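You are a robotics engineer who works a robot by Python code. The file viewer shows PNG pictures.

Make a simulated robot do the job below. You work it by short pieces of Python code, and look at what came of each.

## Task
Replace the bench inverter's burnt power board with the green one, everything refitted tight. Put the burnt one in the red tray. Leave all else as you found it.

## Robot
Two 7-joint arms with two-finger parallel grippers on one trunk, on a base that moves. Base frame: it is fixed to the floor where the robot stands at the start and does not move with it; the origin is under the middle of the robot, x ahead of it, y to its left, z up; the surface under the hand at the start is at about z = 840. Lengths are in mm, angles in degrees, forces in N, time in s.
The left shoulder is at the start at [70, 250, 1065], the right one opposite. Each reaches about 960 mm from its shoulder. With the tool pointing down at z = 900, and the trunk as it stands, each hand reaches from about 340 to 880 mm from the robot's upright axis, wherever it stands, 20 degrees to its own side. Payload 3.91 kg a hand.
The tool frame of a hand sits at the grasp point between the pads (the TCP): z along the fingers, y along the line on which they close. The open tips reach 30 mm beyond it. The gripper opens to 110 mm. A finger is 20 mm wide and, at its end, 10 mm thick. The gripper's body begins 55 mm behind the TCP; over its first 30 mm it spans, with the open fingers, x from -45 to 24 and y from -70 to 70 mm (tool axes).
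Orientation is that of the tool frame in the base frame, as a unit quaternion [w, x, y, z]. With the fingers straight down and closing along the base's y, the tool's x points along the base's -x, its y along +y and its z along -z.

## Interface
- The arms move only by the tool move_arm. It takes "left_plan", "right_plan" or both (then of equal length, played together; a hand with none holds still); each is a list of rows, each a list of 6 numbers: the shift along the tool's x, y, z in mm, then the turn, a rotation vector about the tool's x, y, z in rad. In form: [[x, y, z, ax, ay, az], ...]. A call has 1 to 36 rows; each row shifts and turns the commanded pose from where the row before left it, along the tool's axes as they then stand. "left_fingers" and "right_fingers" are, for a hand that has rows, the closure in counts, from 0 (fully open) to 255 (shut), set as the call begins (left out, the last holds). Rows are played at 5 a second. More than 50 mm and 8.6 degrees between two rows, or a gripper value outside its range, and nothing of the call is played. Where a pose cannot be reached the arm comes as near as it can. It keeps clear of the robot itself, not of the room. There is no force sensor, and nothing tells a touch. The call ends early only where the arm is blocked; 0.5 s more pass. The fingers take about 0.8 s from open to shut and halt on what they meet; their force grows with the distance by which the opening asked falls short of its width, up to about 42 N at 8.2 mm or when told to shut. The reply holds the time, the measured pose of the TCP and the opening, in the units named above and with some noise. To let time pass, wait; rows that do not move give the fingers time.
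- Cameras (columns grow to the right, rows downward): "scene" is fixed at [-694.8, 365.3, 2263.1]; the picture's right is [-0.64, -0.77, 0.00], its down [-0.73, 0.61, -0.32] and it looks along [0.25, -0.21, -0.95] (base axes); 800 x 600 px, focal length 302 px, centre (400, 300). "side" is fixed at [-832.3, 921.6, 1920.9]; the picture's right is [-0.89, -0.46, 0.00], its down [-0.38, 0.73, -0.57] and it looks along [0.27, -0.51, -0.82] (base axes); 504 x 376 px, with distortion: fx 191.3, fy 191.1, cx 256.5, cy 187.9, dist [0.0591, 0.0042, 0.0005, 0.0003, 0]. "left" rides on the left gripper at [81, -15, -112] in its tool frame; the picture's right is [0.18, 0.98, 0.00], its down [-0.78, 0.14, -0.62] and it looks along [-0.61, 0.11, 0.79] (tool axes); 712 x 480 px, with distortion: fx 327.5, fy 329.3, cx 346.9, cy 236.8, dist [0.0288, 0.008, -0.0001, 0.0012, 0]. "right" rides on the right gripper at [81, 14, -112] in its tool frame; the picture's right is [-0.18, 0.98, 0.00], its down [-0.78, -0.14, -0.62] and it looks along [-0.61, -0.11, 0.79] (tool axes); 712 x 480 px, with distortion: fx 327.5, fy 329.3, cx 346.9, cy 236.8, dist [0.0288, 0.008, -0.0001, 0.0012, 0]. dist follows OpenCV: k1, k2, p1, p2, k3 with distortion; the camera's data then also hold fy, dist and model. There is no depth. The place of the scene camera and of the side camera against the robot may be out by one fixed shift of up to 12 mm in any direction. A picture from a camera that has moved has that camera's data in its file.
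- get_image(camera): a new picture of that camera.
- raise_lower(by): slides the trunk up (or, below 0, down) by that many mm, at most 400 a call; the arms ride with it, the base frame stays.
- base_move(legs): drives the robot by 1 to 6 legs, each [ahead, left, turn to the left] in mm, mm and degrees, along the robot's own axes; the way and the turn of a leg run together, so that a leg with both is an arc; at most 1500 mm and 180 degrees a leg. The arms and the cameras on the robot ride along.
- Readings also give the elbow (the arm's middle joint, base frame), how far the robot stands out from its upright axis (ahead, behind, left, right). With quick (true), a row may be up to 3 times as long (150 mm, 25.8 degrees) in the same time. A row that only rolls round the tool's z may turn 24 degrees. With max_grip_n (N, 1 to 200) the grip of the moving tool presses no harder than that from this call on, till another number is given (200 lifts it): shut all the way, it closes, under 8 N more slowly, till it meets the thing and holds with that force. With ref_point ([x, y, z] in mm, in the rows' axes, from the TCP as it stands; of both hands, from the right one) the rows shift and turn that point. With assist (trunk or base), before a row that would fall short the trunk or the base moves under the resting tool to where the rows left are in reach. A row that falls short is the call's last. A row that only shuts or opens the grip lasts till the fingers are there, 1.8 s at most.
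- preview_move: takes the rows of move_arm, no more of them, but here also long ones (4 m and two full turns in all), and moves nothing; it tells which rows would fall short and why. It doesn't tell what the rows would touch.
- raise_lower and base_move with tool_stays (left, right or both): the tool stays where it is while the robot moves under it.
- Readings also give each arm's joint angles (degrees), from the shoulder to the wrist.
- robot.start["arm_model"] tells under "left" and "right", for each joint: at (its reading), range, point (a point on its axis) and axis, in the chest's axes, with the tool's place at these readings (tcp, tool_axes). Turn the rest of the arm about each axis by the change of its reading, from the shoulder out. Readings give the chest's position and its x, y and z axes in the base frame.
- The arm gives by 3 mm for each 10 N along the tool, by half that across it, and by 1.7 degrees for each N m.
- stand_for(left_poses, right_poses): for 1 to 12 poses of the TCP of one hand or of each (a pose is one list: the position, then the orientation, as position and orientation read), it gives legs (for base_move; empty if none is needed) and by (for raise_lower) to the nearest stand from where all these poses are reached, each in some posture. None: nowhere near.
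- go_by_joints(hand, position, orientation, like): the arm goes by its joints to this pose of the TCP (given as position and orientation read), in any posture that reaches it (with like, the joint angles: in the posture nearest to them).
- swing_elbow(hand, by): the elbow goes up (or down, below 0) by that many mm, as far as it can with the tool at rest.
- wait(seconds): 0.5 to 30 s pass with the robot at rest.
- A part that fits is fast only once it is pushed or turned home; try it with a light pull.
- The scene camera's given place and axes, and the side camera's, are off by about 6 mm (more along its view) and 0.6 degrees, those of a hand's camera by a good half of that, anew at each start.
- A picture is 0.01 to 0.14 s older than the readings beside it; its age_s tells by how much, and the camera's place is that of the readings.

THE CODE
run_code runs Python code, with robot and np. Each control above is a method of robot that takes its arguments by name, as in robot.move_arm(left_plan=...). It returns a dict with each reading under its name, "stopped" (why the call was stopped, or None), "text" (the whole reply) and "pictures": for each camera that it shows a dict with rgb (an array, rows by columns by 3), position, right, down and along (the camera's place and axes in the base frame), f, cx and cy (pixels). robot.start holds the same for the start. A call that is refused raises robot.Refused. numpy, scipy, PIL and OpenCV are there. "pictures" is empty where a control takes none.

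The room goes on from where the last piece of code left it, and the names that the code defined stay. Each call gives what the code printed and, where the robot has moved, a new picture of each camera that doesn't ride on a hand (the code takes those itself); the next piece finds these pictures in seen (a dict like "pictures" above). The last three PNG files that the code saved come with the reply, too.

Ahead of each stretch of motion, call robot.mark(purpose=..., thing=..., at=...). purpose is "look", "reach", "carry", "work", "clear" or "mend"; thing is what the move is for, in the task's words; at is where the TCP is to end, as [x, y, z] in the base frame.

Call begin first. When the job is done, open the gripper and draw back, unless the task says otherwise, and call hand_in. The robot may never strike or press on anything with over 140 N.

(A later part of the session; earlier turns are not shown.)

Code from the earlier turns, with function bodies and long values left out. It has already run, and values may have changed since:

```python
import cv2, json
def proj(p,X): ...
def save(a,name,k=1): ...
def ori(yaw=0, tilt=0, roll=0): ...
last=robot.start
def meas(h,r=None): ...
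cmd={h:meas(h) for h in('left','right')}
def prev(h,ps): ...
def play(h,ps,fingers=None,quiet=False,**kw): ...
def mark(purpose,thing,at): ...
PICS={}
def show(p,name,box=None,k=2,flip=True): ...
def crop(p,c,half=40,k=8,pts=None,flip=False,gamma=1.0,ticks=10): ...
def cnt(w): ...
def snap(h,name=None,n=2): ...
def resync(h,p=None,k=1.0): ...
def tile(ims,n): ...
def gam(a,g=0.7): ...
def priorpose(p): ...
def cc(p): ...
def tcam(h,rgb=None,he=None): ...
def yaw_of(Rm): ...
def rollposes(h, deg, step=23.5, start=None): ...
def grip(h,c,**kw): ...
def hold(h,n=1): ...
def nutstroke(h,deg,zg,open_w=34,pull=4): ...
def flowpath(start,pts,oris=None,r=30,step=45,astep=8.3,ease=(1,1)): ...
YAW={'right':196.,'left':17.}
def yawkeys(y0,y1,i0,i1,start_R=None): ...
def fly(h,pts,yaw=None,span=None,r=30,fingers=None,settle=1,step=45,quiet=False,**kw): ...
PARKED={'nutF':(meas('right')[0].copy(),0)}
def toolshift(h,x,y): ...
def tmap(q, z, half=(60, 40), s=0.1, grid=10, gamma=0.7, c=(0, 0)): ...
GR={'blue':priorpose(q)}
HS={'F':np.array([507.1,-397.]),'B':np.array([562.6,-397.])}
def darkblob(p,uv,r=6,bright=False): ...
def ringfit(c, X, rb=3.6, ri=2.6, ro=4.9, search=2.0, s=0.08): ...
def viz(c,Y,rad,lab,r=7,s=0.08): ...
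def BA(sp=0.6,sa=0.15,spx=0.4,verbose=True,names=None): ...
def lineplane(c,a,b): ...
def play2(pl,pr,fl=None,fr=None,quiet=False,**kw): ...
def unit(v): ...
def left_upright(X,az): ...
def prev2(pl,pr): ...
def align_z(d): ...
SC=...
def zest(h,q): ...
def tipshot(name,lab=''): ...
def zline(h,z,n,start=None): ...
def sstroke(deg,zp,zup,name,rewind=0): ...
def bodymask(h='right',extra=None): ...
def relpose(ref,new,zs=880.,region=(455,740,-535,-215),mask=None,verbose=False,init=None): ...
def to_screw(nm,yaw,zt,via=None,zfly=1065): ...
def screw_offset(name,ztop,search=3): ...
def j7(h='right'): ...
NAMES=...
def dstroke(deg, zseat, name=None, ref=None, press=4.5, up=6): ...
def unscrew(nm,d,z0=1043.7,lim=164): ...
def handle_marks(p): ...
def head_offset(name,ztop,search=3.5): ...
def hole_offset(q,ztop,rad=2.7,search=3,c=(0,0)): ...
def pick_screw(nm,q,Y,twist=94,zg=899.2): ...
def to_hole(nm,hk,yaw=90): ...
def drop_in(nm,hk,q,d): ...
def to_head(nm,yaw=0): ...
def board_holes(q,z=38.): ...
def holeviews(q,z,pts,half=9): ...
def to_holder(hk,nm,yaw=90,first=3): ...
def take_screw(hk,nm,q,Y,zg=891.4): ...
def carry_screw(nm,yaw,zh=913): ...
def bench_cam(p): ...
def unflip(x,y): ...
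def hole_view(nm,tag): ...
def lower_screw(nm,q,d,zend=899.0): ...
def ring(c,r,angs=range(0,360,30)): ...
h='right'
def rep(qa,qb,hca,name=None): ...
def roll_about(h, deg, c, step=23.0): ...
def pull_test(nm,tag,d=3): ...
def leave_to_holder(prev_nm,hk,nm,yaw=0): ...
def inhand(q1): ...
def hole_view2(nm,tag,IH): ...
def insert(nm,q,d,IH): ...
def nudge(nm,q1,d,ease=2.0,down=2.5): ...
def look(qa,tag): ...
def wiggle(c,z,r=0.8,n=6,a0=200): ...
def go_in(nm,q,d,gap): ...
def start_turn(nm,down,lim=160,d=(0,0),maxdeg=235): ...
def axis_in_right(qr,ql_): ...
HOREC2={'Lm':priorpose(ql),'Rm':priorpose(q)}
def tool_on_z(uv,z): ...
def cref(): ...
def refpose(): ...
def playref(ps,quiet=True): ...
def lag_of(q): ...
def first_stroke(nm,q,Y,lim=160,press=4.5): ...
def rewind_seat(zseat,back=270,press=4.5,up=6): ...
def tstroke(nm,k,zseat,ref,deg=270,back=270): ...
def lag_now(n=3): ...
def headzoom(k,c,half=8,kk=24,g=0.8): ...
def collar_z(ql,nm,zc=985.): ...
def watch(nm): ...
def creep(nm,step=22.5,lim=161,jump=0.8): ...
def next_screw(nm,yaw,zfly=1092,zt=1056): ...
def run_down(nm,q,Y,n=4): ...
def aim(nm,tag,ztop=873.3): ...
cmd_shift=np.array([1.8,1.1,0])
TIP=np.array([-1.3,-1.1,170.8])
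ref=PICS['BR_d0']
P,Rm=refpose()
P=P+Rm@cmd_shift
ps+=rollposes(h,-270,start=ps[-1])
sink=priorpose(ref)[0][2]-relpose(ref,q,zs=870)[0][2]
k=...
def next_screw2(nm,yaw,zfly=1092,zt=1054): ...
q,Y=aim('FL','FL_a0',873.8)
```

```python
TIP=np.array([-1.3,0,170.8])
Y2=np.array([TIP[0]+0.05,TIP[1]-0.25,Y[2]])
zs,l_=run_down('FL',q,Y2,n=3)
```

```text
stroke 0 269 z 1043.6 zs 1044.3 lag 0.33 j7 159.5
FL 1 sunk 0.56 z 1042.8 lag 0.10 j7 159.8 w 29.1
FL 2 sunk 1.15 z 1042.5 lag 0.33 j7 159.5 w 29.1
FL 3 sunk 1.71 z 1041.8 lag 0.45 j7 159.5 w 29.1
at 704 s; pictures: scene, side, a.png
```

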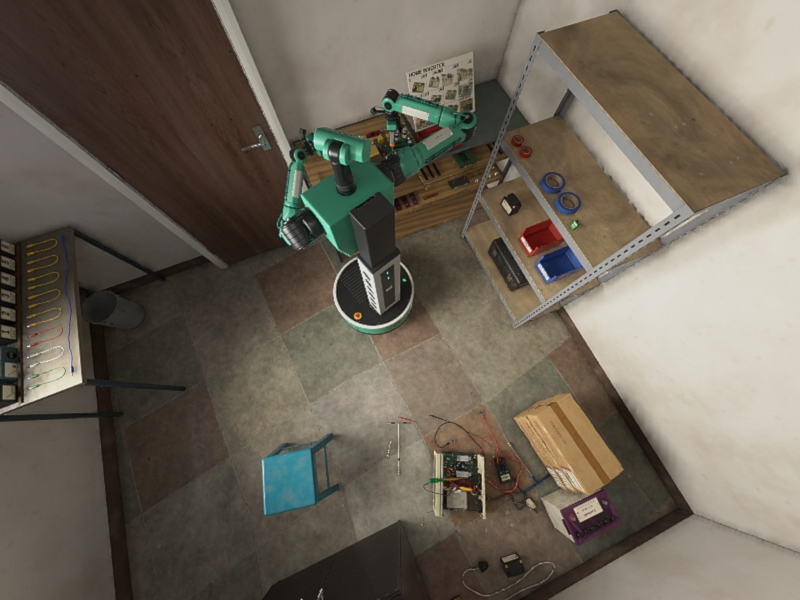

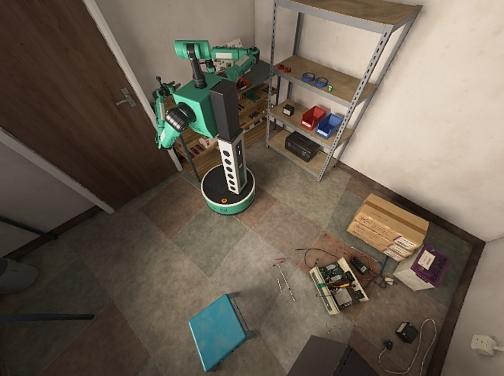

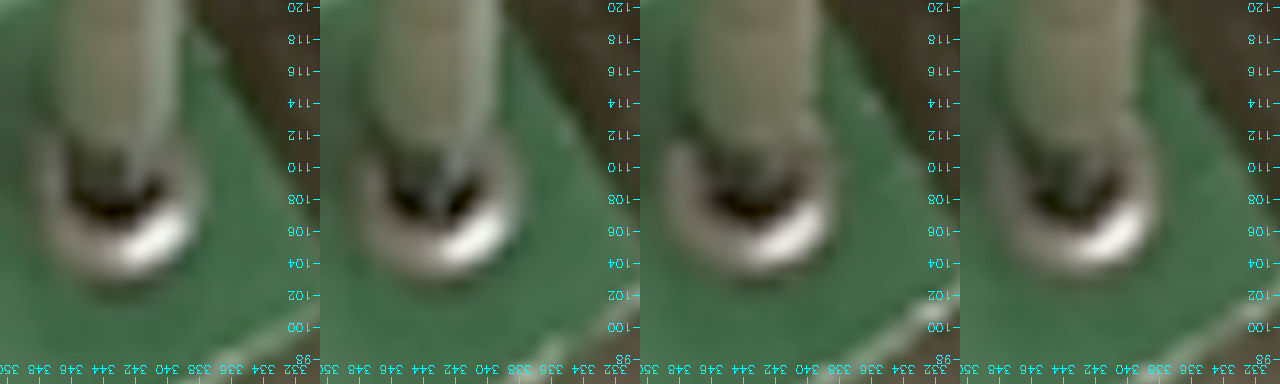

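```python
ps=rewind_seat(1041.6,press=6); ps+=rollposes(h,-180,start=ps[-1]); playref(ps); YAW[h]-=180
def finish(nm,base=0.25,goal=1.5,lim=166):
    while True:
        qq=snap(h,nm+'_t',1); l=lag_of(qq)-base; print('j7',j7(),'net lag %.2f'%l,'z %.1f'%priorpose(qq)[0][2],'w',last['right_gripper_width'])
        if l>goal-0.25: return True
        step=45 if l<0.35 else min(45,max(8,(goal-l)/0.016))
        step=min(step,lim-j7())
        if step<6: return False
        playref(rollposes(h,-step,start=refpose())); YAW[h]-=step
done=finish('FL',goal=1.45); print(done)
```

```text
j7 69.7 net lag -0.21 z 1040.9 w 29.1
j7 114.3 net lag 0.45 z 1042.0 w 29.1
j7 158.2 net lag 1.57 z 1041.9 w 29.1
True
at 711 s; pictures: scene, side
```

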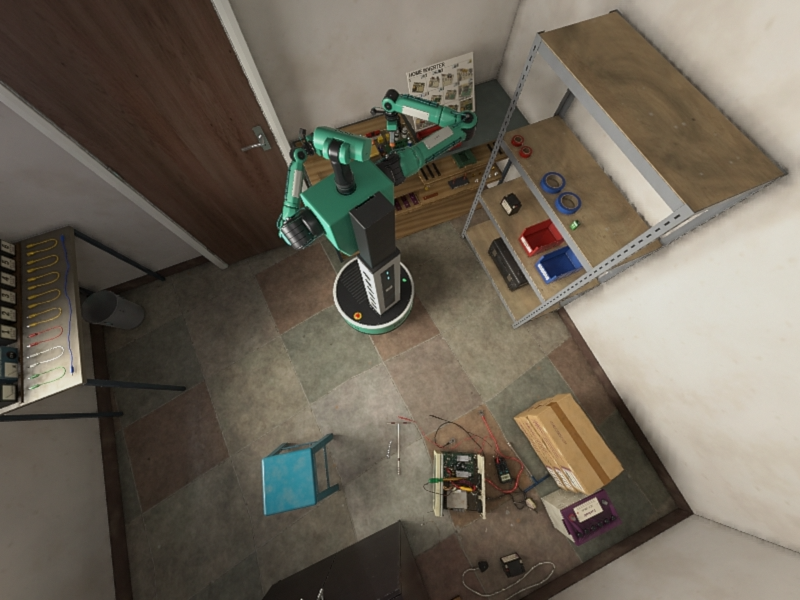

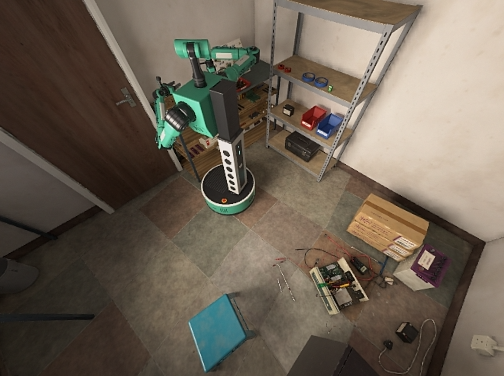

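```python
mark('carry','screwdriver',HOREC2['Rm'][0])
P,Rm=cmd[h]; y0=YAW[h]+4; up=[(np.array([P[0],P[1],1038.]),ori(y0)),(np.array([P[0],P[1],1046.]),ori(y0)),(np.array([P[0],P[1],1056.]),ori(y0))]
PR_=HOREC2['Rm'][0]
pr=up+flowpath(up[-1],[[P[0],P[1],1125],PR_],yawkeys(y0,33.4,0,1.97),r=35,ease=(0,1))
PLt,RLt=HOREC2['Lm']; RL_=cmd['left'][1]
pl=flowpath(cmd['left'],[PLt-RL_[:,2]*42],None,step=20)
pl=[cmd['left']]*(len(pr)-len(pl))+pl
print(len(pr)); play2(pl+[pl[-1]],pr+[pr[-1]]); YAW[h]=33.4
q=snap('right','ho8',3); ql=snap('left','ho8L',3)
print(axis_in_right(q,ql))
Pl,Rl=priorpose(ql); Pr,Rr=priorpose(q); X=Rl.T@(Pr+Rr@np.array([-0.3,0,52.5])-Pl); print('collar in left tool',X)
save(np.hstack([tmap(PICS['ho0L'],20.5,(45,25),0.12,grid=10,c=(10,0)),tmap(ql,X[2]-1,(45,25),0.12,grid=10,c=(10,0))]),'a.png')
```

```text
22
left t 716.2 pos [ 573.3  -81.  1072.5] err [ 1.4 -0.5 -0. ] aerr [-0.1 -0.   0.1] w 50.4 j [40.2, -4.0, -45.3, 96.5, 72.0, -46.6, 147.3] elb [264.4 297.1 885.7]
right t 716.2 pos [ 590.8 -138.4 1120.2] err [-0.9 -0.1 -1.1] aerr [ 0.1 -0.2 -0.2] w 29.1 j [94.4, 57.9, -74.7, 110.6, 98.8, -106.6, 38.0] elb [ 454.6 -464.3 1203.4]
(array([-11.4,  37.4,  49.5]), array([ 0.,  0., -1.]))
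collar in left tool [-0.9  2.3 60.6]
at 716 s; pictures: scene, side, a.png
```

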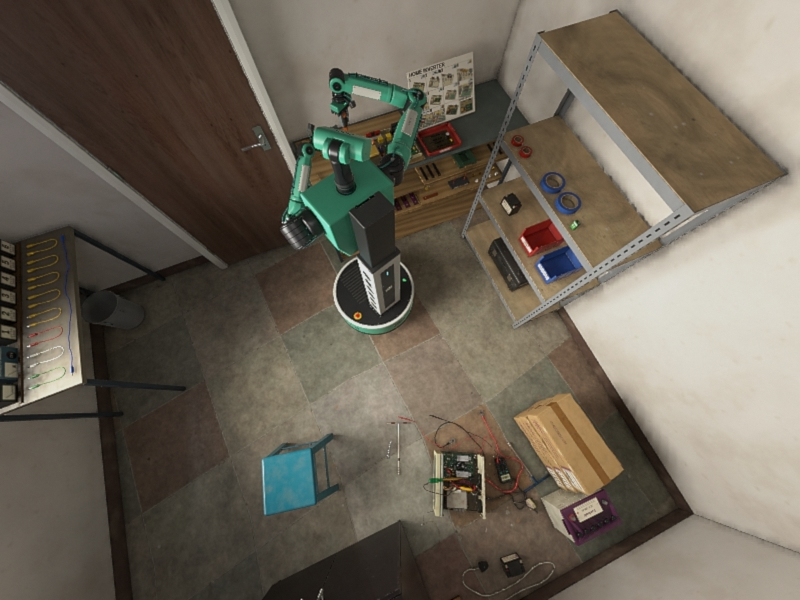

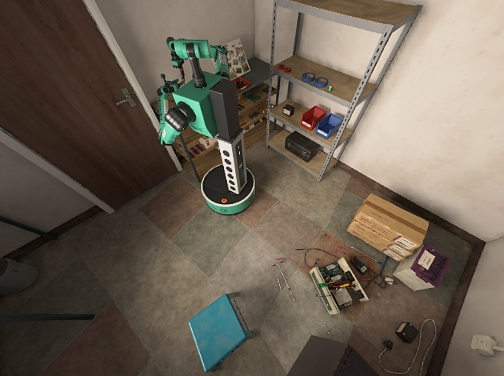

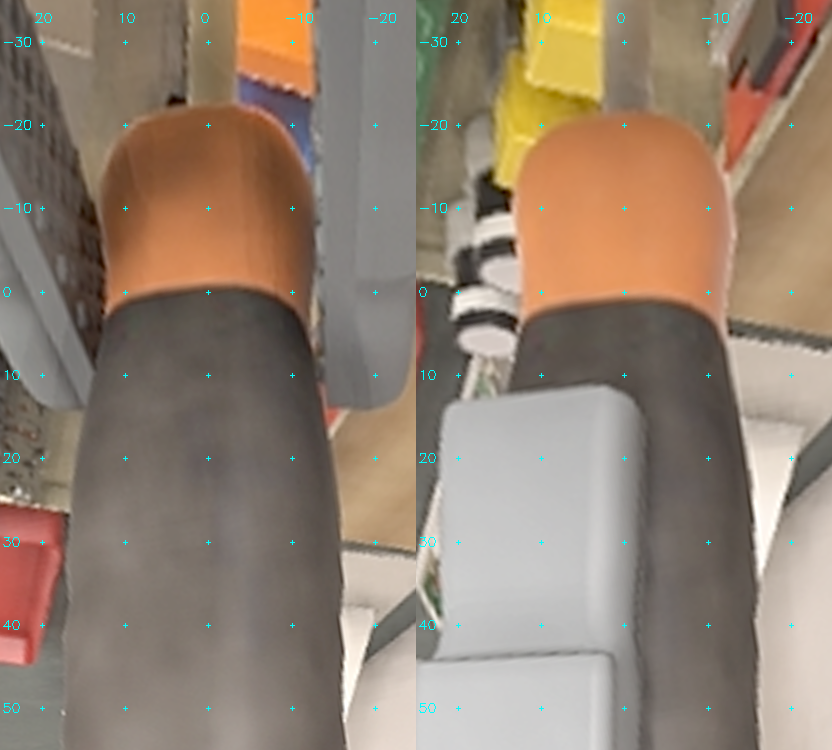

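```python
mark('reach','screwdriver',PLt)
resync('left',ql,0.8); P,Rm=cmd['left']; tgt=P+Rm@np.array([-0.7,0.1,39.1])
ps=flowpath(cmd['left'],[tgt],None,step=18); play('left',ps+[ps[-1]])
ql=snap('left','ho9L',3)
save(np.hstack([tmap(PICS['ho0L'],20.5,(45,25),0.12,grid=10,c=(10,0)),tmap(ql,20.5,(45,25),0.12,grid=10,c=(10,0))]),'a.png')
```

```text
left t 717.1 pos [ 587.9 -117.  1068.9] err [ 1.8  0.  -0.9] aerr [-0.  -0.   0.1] w 50.4 j [42.1, -8.6, -46.7, 91.3, 70.2, -45.0, 147.1] elb [281.2 269.  889.3]
at 717 s; pictures: scene, side, a.png
```

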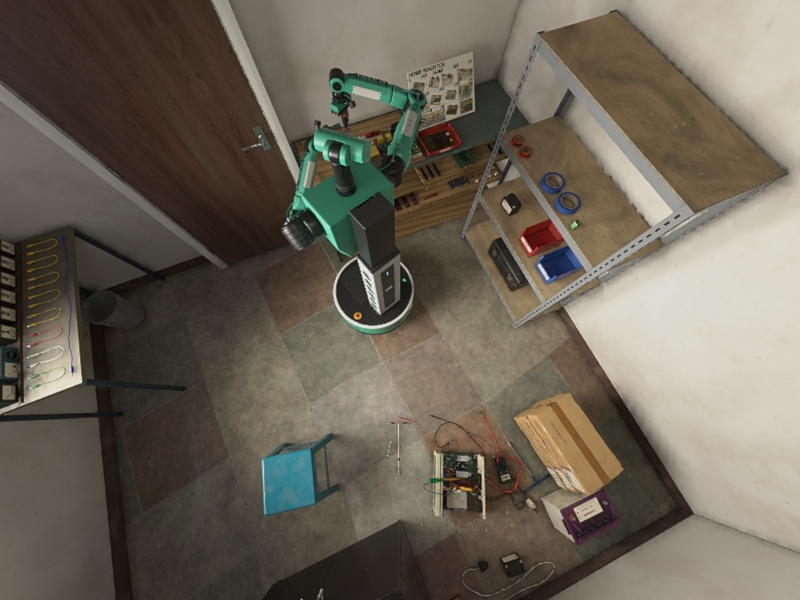

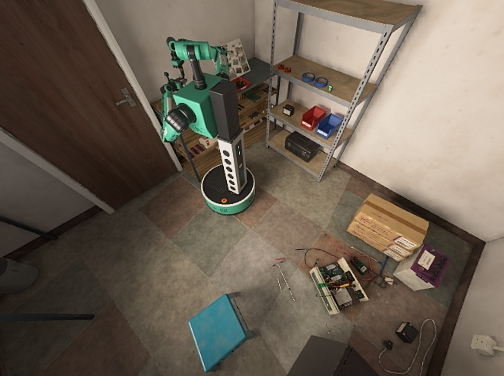

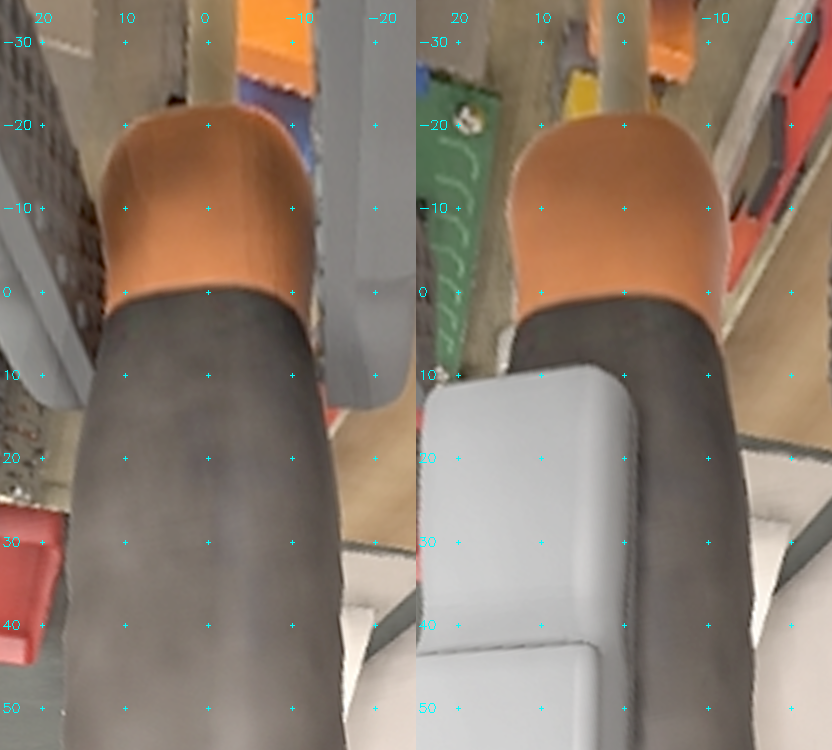

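```python
grip('left',255)
ql=snap('left','ho10L',3)
save(np.hstack([tmap(PICS['ho0L'],20.5,(60,25),0.12,grid=10,c=(20,0)),tmap(ql,20.5,(60,25),0.12,grid=10,c=(20,0))]),'a.png')
Pg,Rg=GR['sd']
for k in('sd0','sd1','sd2'): print(k,np.round(priorpose(PICS[k])[0],1),PICS[k]['cmd'][0],PICS[k]['w'])
pl=flowpath(cmd['left'],[[Pg[0],Pg[1],990],[Pg[0],Pg[1],Pg[2]]],[(1,Rg)],r=25,step=30)
print(len(pl)); r=prev('left',pl)
show(PICS['sd1'],'b.png',k=2)
```

```text
left t 717.7 pos [ 587.2 -117.7 1068.1] err [ 1.  -0.6 -1.7] aerr [ 0.   0.1 -0.1] w 26.4 j [42.1, -8.5, -46.7, 91.5, 70.1, -45.1, 147.3] elb [281.2 269.  889.3]
sd0 [617.1 -75.1 927.4] [617.3 -76.  925. ] 43.9
sd1 [617.8 -78.9 885.2] [618.6 -77.8 883.5] 26.5
sd2 [618.  -78.  983.6] [618.6 -77.8 983.5] 26.2
16
left hand would fall short: row 10, 11, 12, 13 (row 10: the arm would meet the other arm; short by 6.0 mm and 5.0 degrees; another posture of the arm reaches the last pose; with assist the robot looks for a place from which the rows are in reach)
at 718 s; pictures: scene, side, a.png, b.png
```

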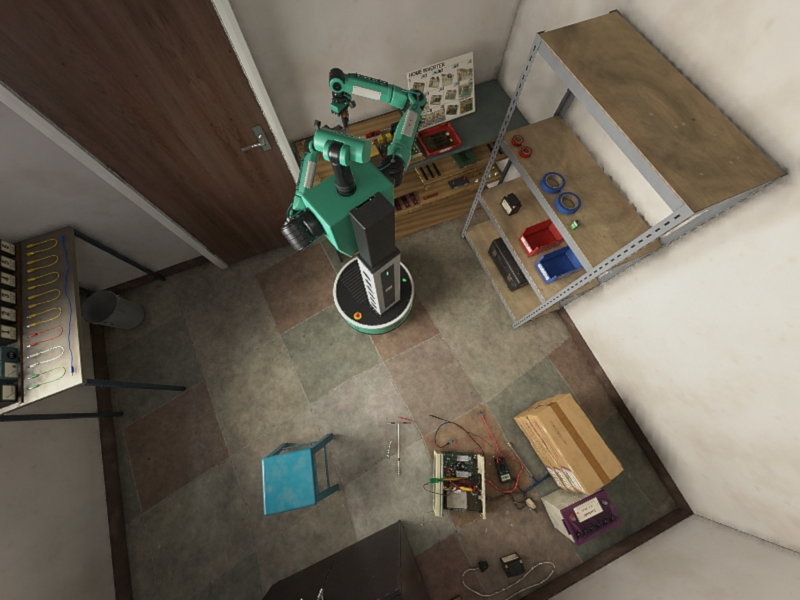

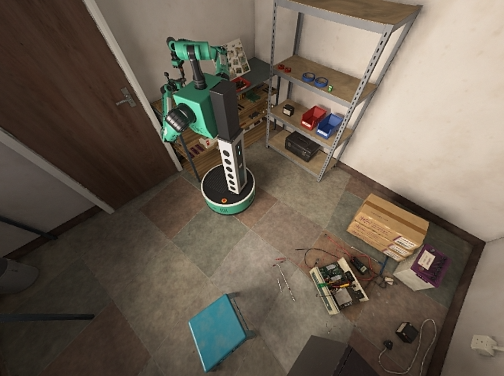

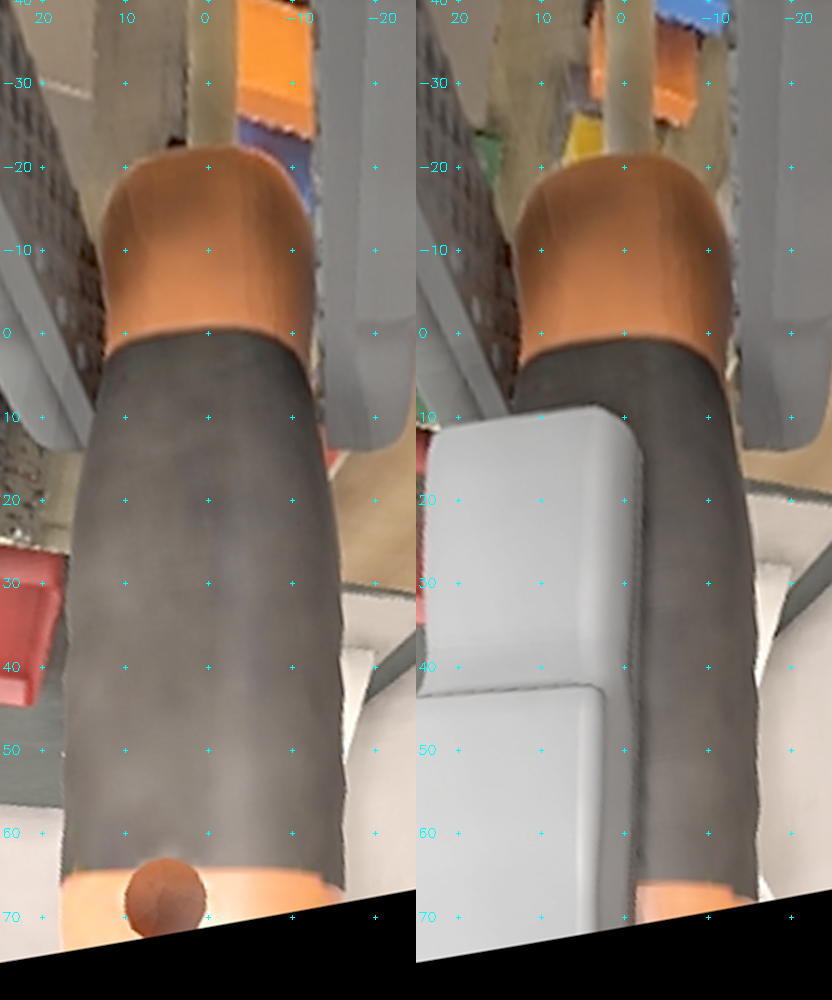

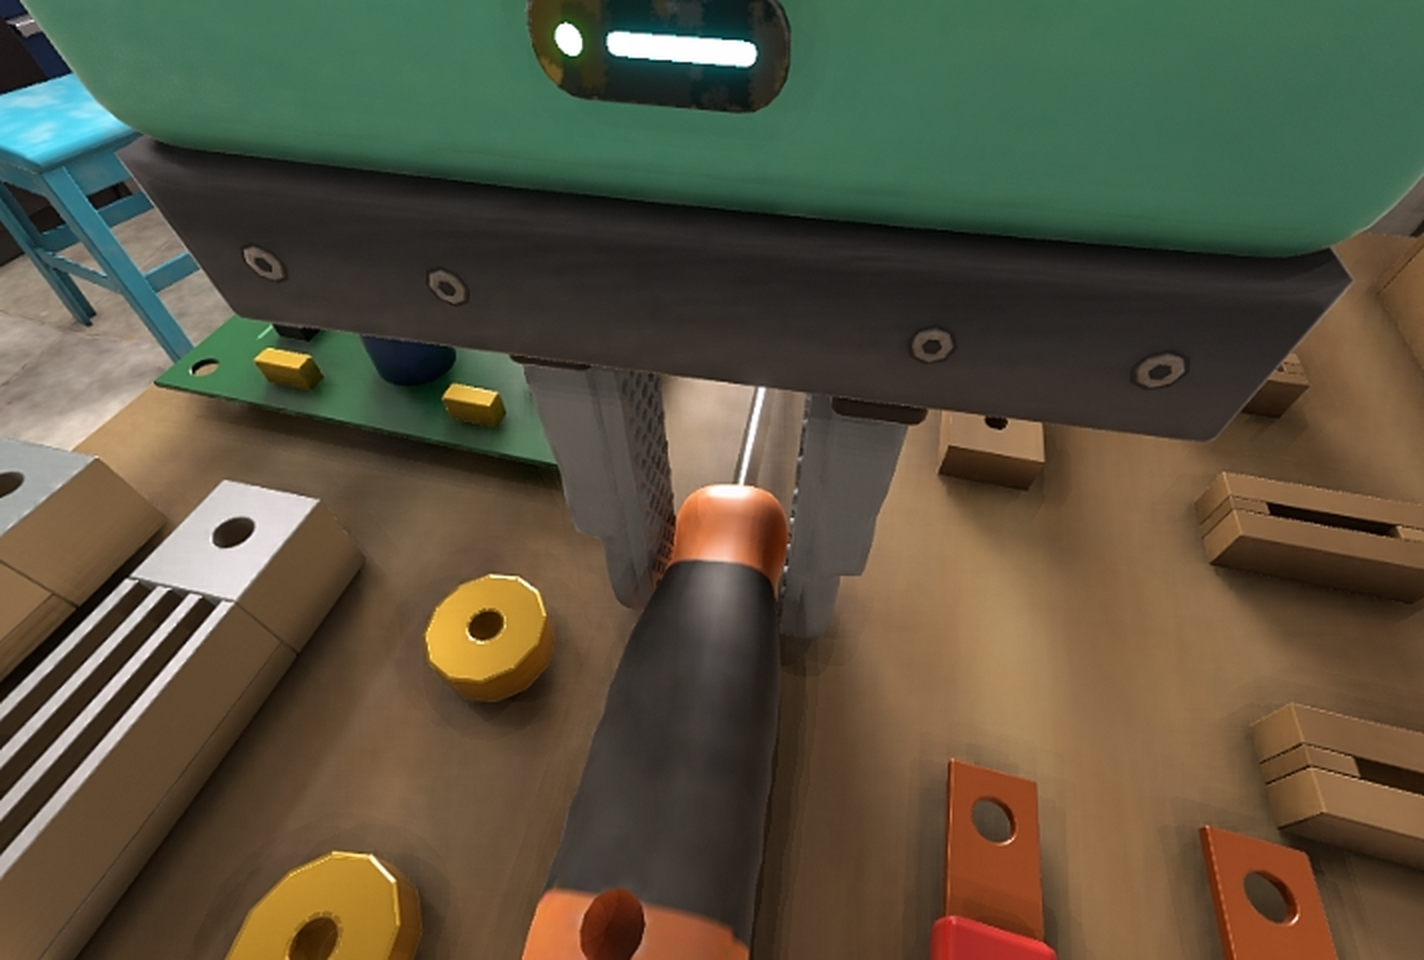

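```python
mark('clear','screwdriver',[535,-400,1080]); grip('right',cnt(48),quiet=True)
P=cmd['right'][0]
pr=flowpath(cmd['right'],[[P[0],P[1],1210],[560,-300,1210],[530,-420,1090]],yawkeys(33.4,90,1.2,3),r=[20,60])
pl=flowpath(cmd['left'],[[Pg[0],Pg[1],990],[Pg[0],Pg[1],905]],[(1,Rg)],r=25,step=30)
print(len(pr),len(pl)); pl=[cmd['left']]*7+pl
t=prev2(pl,pr)
if 'every row' in t:
    mark('carry','screwdriver',Pg); play2(pl+[pl[-1]],pr); YAW['right']=90
    ql=snap('left','sd3',3); show(ql,'a.png',k=2); q=snap('right','scr_ok',3); show(q,'b.png',k=2)
```

```text
12 15
every row is in reach
left t 723.3 pos [618.7 -78.1 903.7] err [ 0.9  0.6 -1.3] aerr [-0.   0.2 -0.2] w 26.2 j [75.2, -20.6, -78.6, 52.7, 68.5, -94.6, 147.8] elb [ 379.3  213.  1073.2]
right t 723.3 pos [ 529.7 -420.  1089.4] err [-0.3  0.  -0.6] aerr [ 0.  -0.2  0. ] w 48.2 j [112.8, 96.7, -91.7, 114.9, 96.4, -109.8, -53.7] elb [ 234.2 -607.5 1153.2]
at 723 s; pictures: scene, side, a.png, b.png
```

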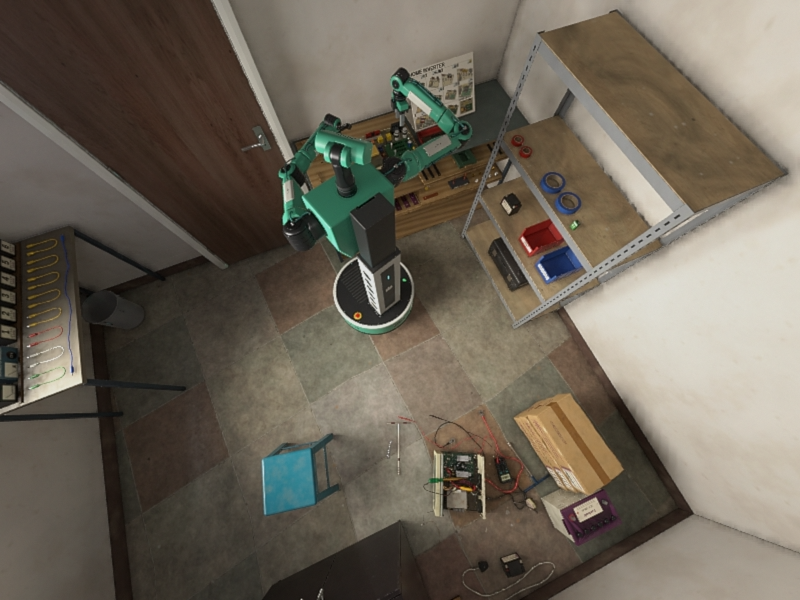

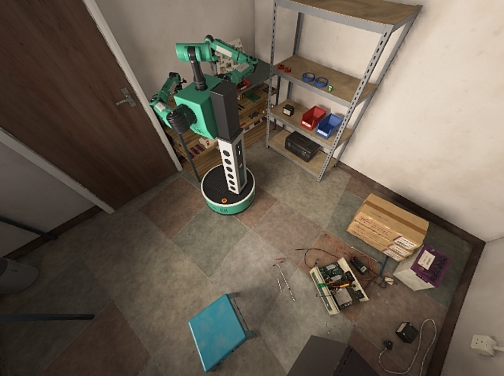

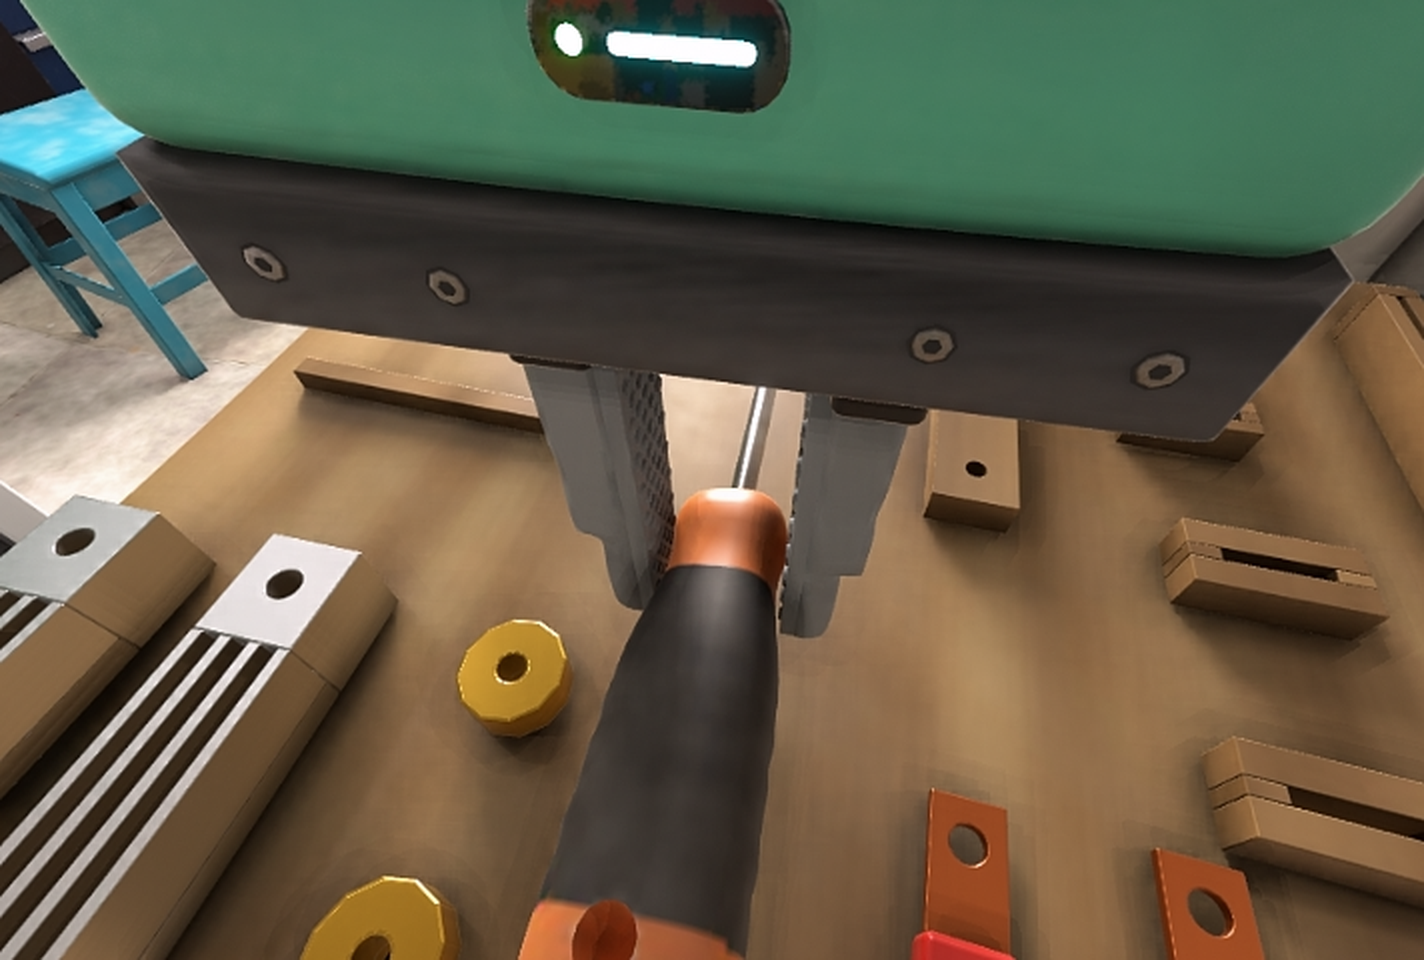

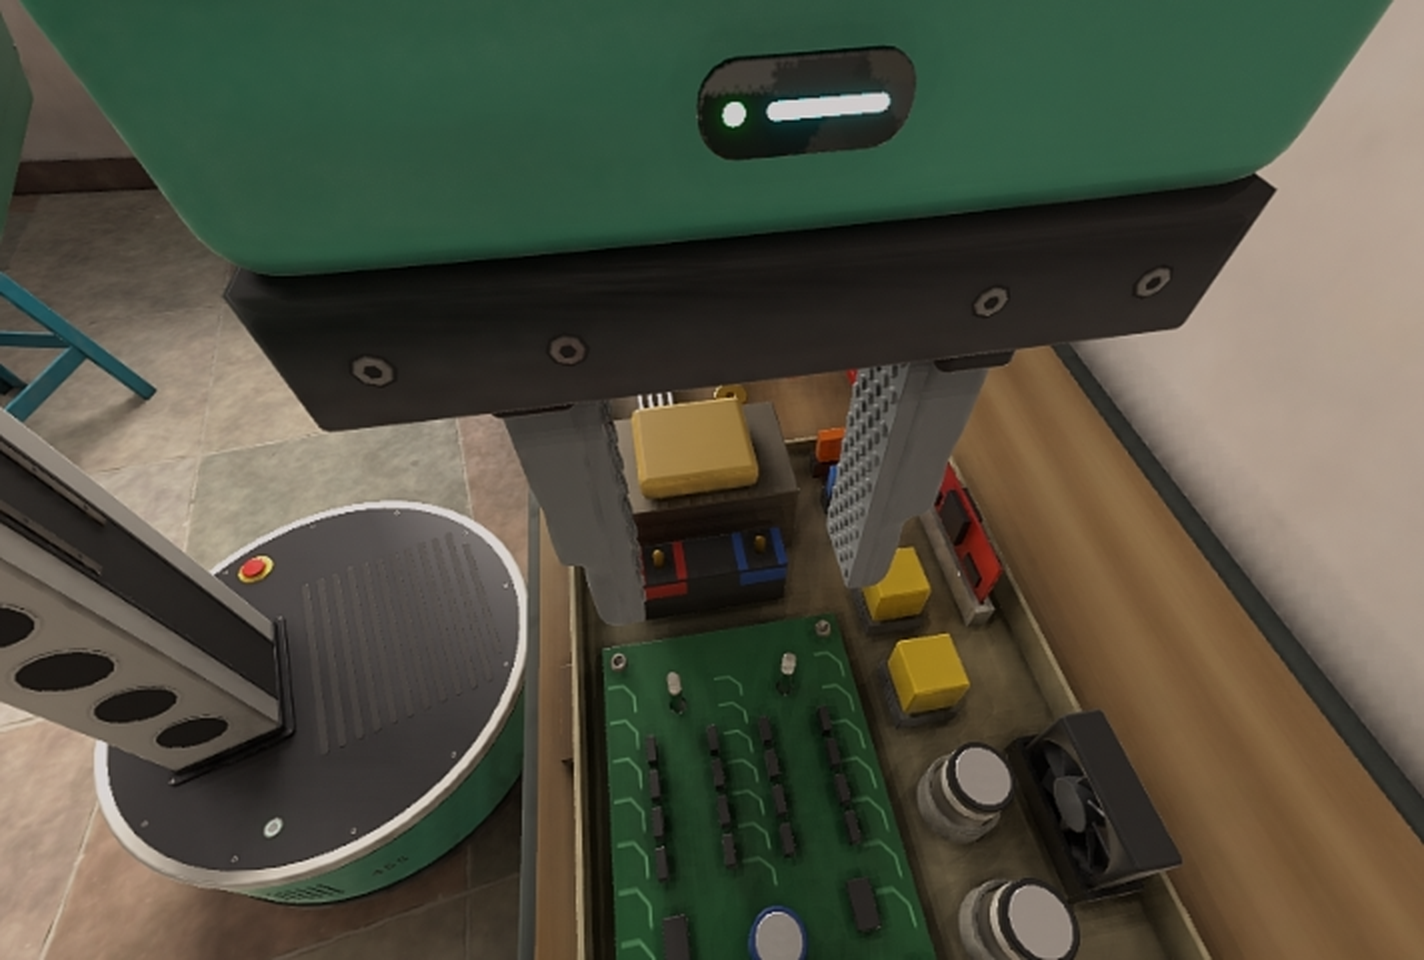

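```python
ps=flowpath(cmd['left'],[[Pg[0]-0.5,Pg[1]-0.3,884.8]],None,step=10); play('left',ps+[ps[-1]])
mark('clear','screwdriver',[Pg[0],Pg[1],960]); grip('left',cnt(44))
ql=snap('left','sd4',3); show(ql,'a.png',k=2)
print(meas('left',robot.start), yaw_of(meas('left',robot.start)[1]), meas('right',robot.start)[0])
```

```text
left t 724.3 pos [615.7 -77.6 884.6] err [-1.6  1.4 -0.2] aerr [-0.   0.2 -0.3] w 26.2 j [73.6, -20.8, -79.4, 51.9, 67.5, -93.2, 147.3] elb [ 377.7  212.5 1064.5]
left t 724.9 pos [616.4 -78.2 884.7] err [-0.9  0.8 -0.1] aerr [ 0.1  0.3 -0.3] w 44.5 j [73.7, -20.9, -79.3, 51.7, 67.5, -93.3, 147.3] elb [ 381.1  206.7 1063.1]
(array([ 562.9,  129.9, 1108.7]), array([[-1. , -0.3, -0. ],
       [-0.3,  1. ,  0. ],
       [ 0. ,  0. , -1. ]])) 17.00011459155903 [ 567.8 -412.8 1069.4]
at 725 s; pictures: scene, side, a.png
```

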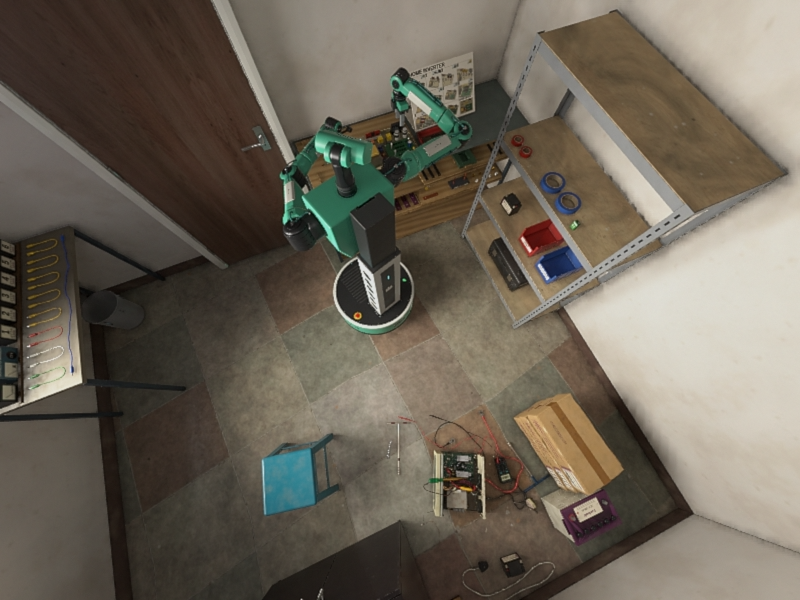

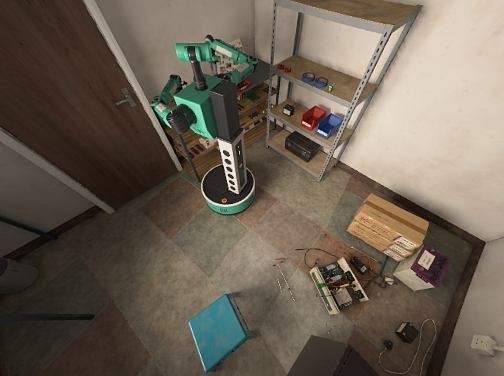

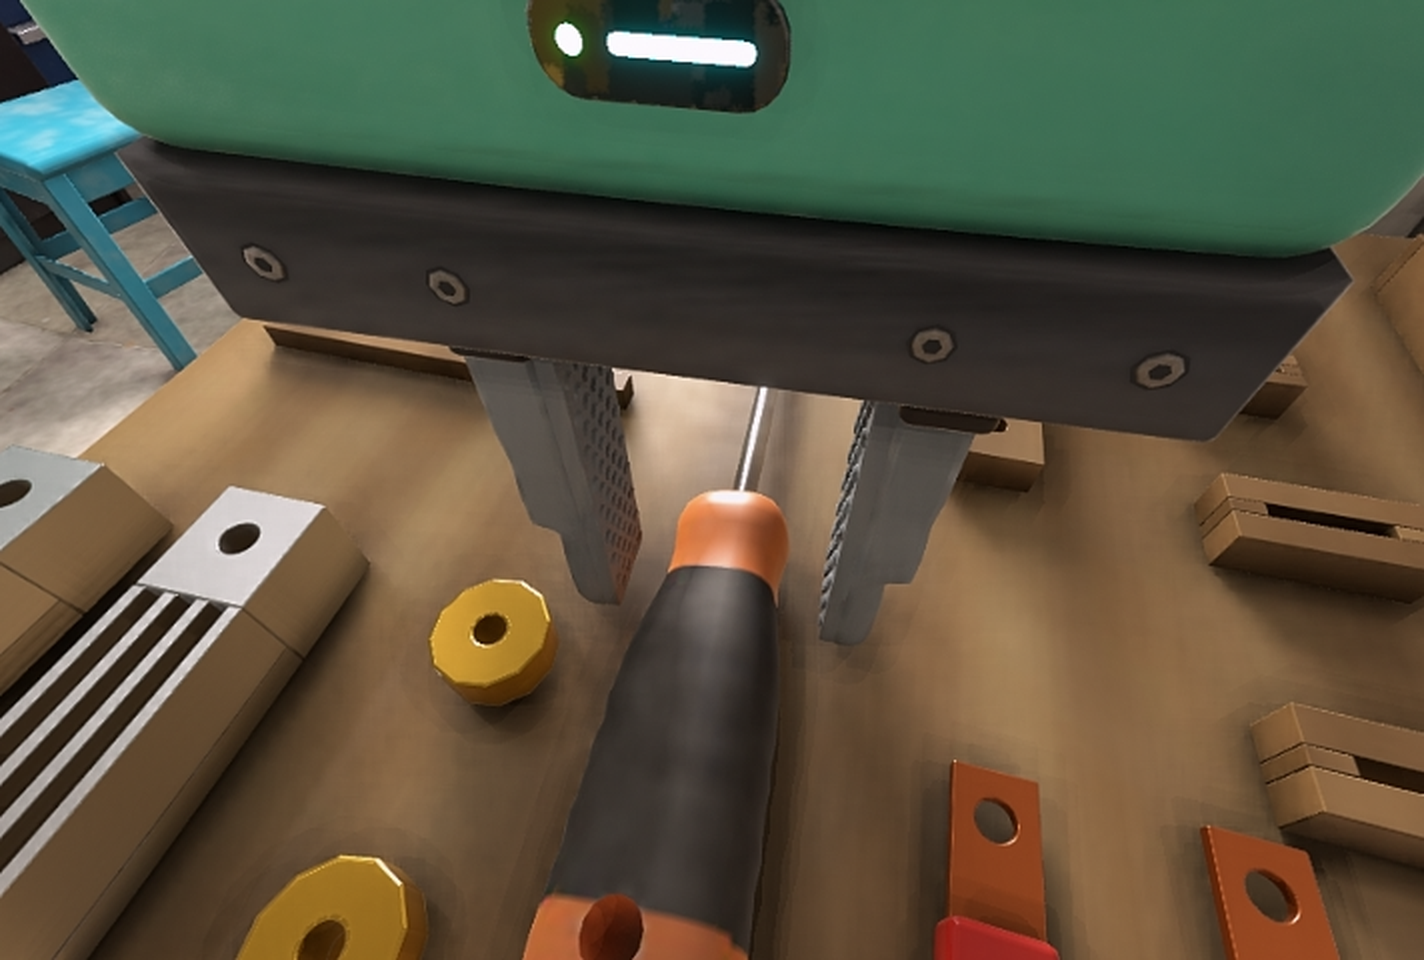

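```python
print(PARKED, HS)
for k in ['hb0','hb1','hb2','hb3','hf0','hf1','hf2','hf3']: print(k,np.round(priorpose(PICS[k])[0],1),round(yaw_of(priorpose(PICS[k])[1]),1),PICS[k]['w'])
P=cmd['left'][0]; YAW['left']=93.9
pl=flowpath(cmd['left'],[[P[0],P[1],985],[550,190,1110]],yawkeys(93.9,17,0.9,2),r=45)
pr=flowpath(cmd['right'],[[462.5,-130,1020],[462.5,-106,925]],None,r=60)
pr=[cmd['right']]*max(0,len(pl)-len(pr)+3)+pr
print(len(pl),len(pr)); t=prev2(pl,pr)
if 'every row' in t:
    mark('reach','heat sink',[462.5,-106,893]); play2(pl,pr+[pr[-1]],fr=cnt(37)); YAW['left']=17
    q=snap('right','sf0',3); show(q,'a.png',k=2)
    save(tile([cv2.resize(gam(PICS[k]['rgb'])[::-1,::-1],(712,480)) for k in('hf1','hf2','hf3','hb2')],2),'b.png')
```

```text
{'nutF': (array([ 571.9, -104.7,  885.1]), 0), 'nutB': (array([ 572.3, -160.5,  884.7]), 0), 'blue': (array([ 722.8, -149.4,  883.3]), 90), 'red': (array([ 678.2, -150.6,  884.1]), 90), 'hB': (array([ 517.1, -106. ,  892.9]), 90), 'hF': (array([ 462.1, -105.7,  891.9]), 90)} {'F': array([ 507.1, -385.3]), 'B': array([ 562.6, -397. ])}
hb0 [ 562.9 -396.5  943.7] 89.9 37.0
hb1 [ 562.1 -385.7  909.8] 89.9 23.9
hb2 [ 562.6 -385.2  955.1] 89.9 23.9
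hb3 [ 516.7 -106.3  892.4] 90.0 23.9
hf0 [ 507.4 -385.6  943. ] 89.9 37.6
hf1 [ 506.6 -385.8  909.8] 90.0 23.4
hf2 [ 507.4 -384.   955.8] 90.1 23.4
hf3 [ 462.  -105.6  891.8] 90.0 23.4
14 17
every row is in reach
left t 728.8 pos [ 550.2  190.3 1110. ] err [0.2 0.3 0. ] aerr [0.2 0.2 0. ] w 44.5 j [99.7, 19.1, -82.4, 89.9, 99.2, -100.7, 72.2] elb [ 325.   477.9 1232. ]
right t 728.8 pos [ 463.9 -105.3  925. ] err [1.4 0.7 0. ] aerr [ 0.1 -0.1  0. ] w 37.1 j [96.8, 58.6, -106.7, 133.6, 84.7, -79.7, 2.0] elb [ 451.3 -470.3 1186.5]
at 729 s; pictures: scene, side, a.png, b.png
```

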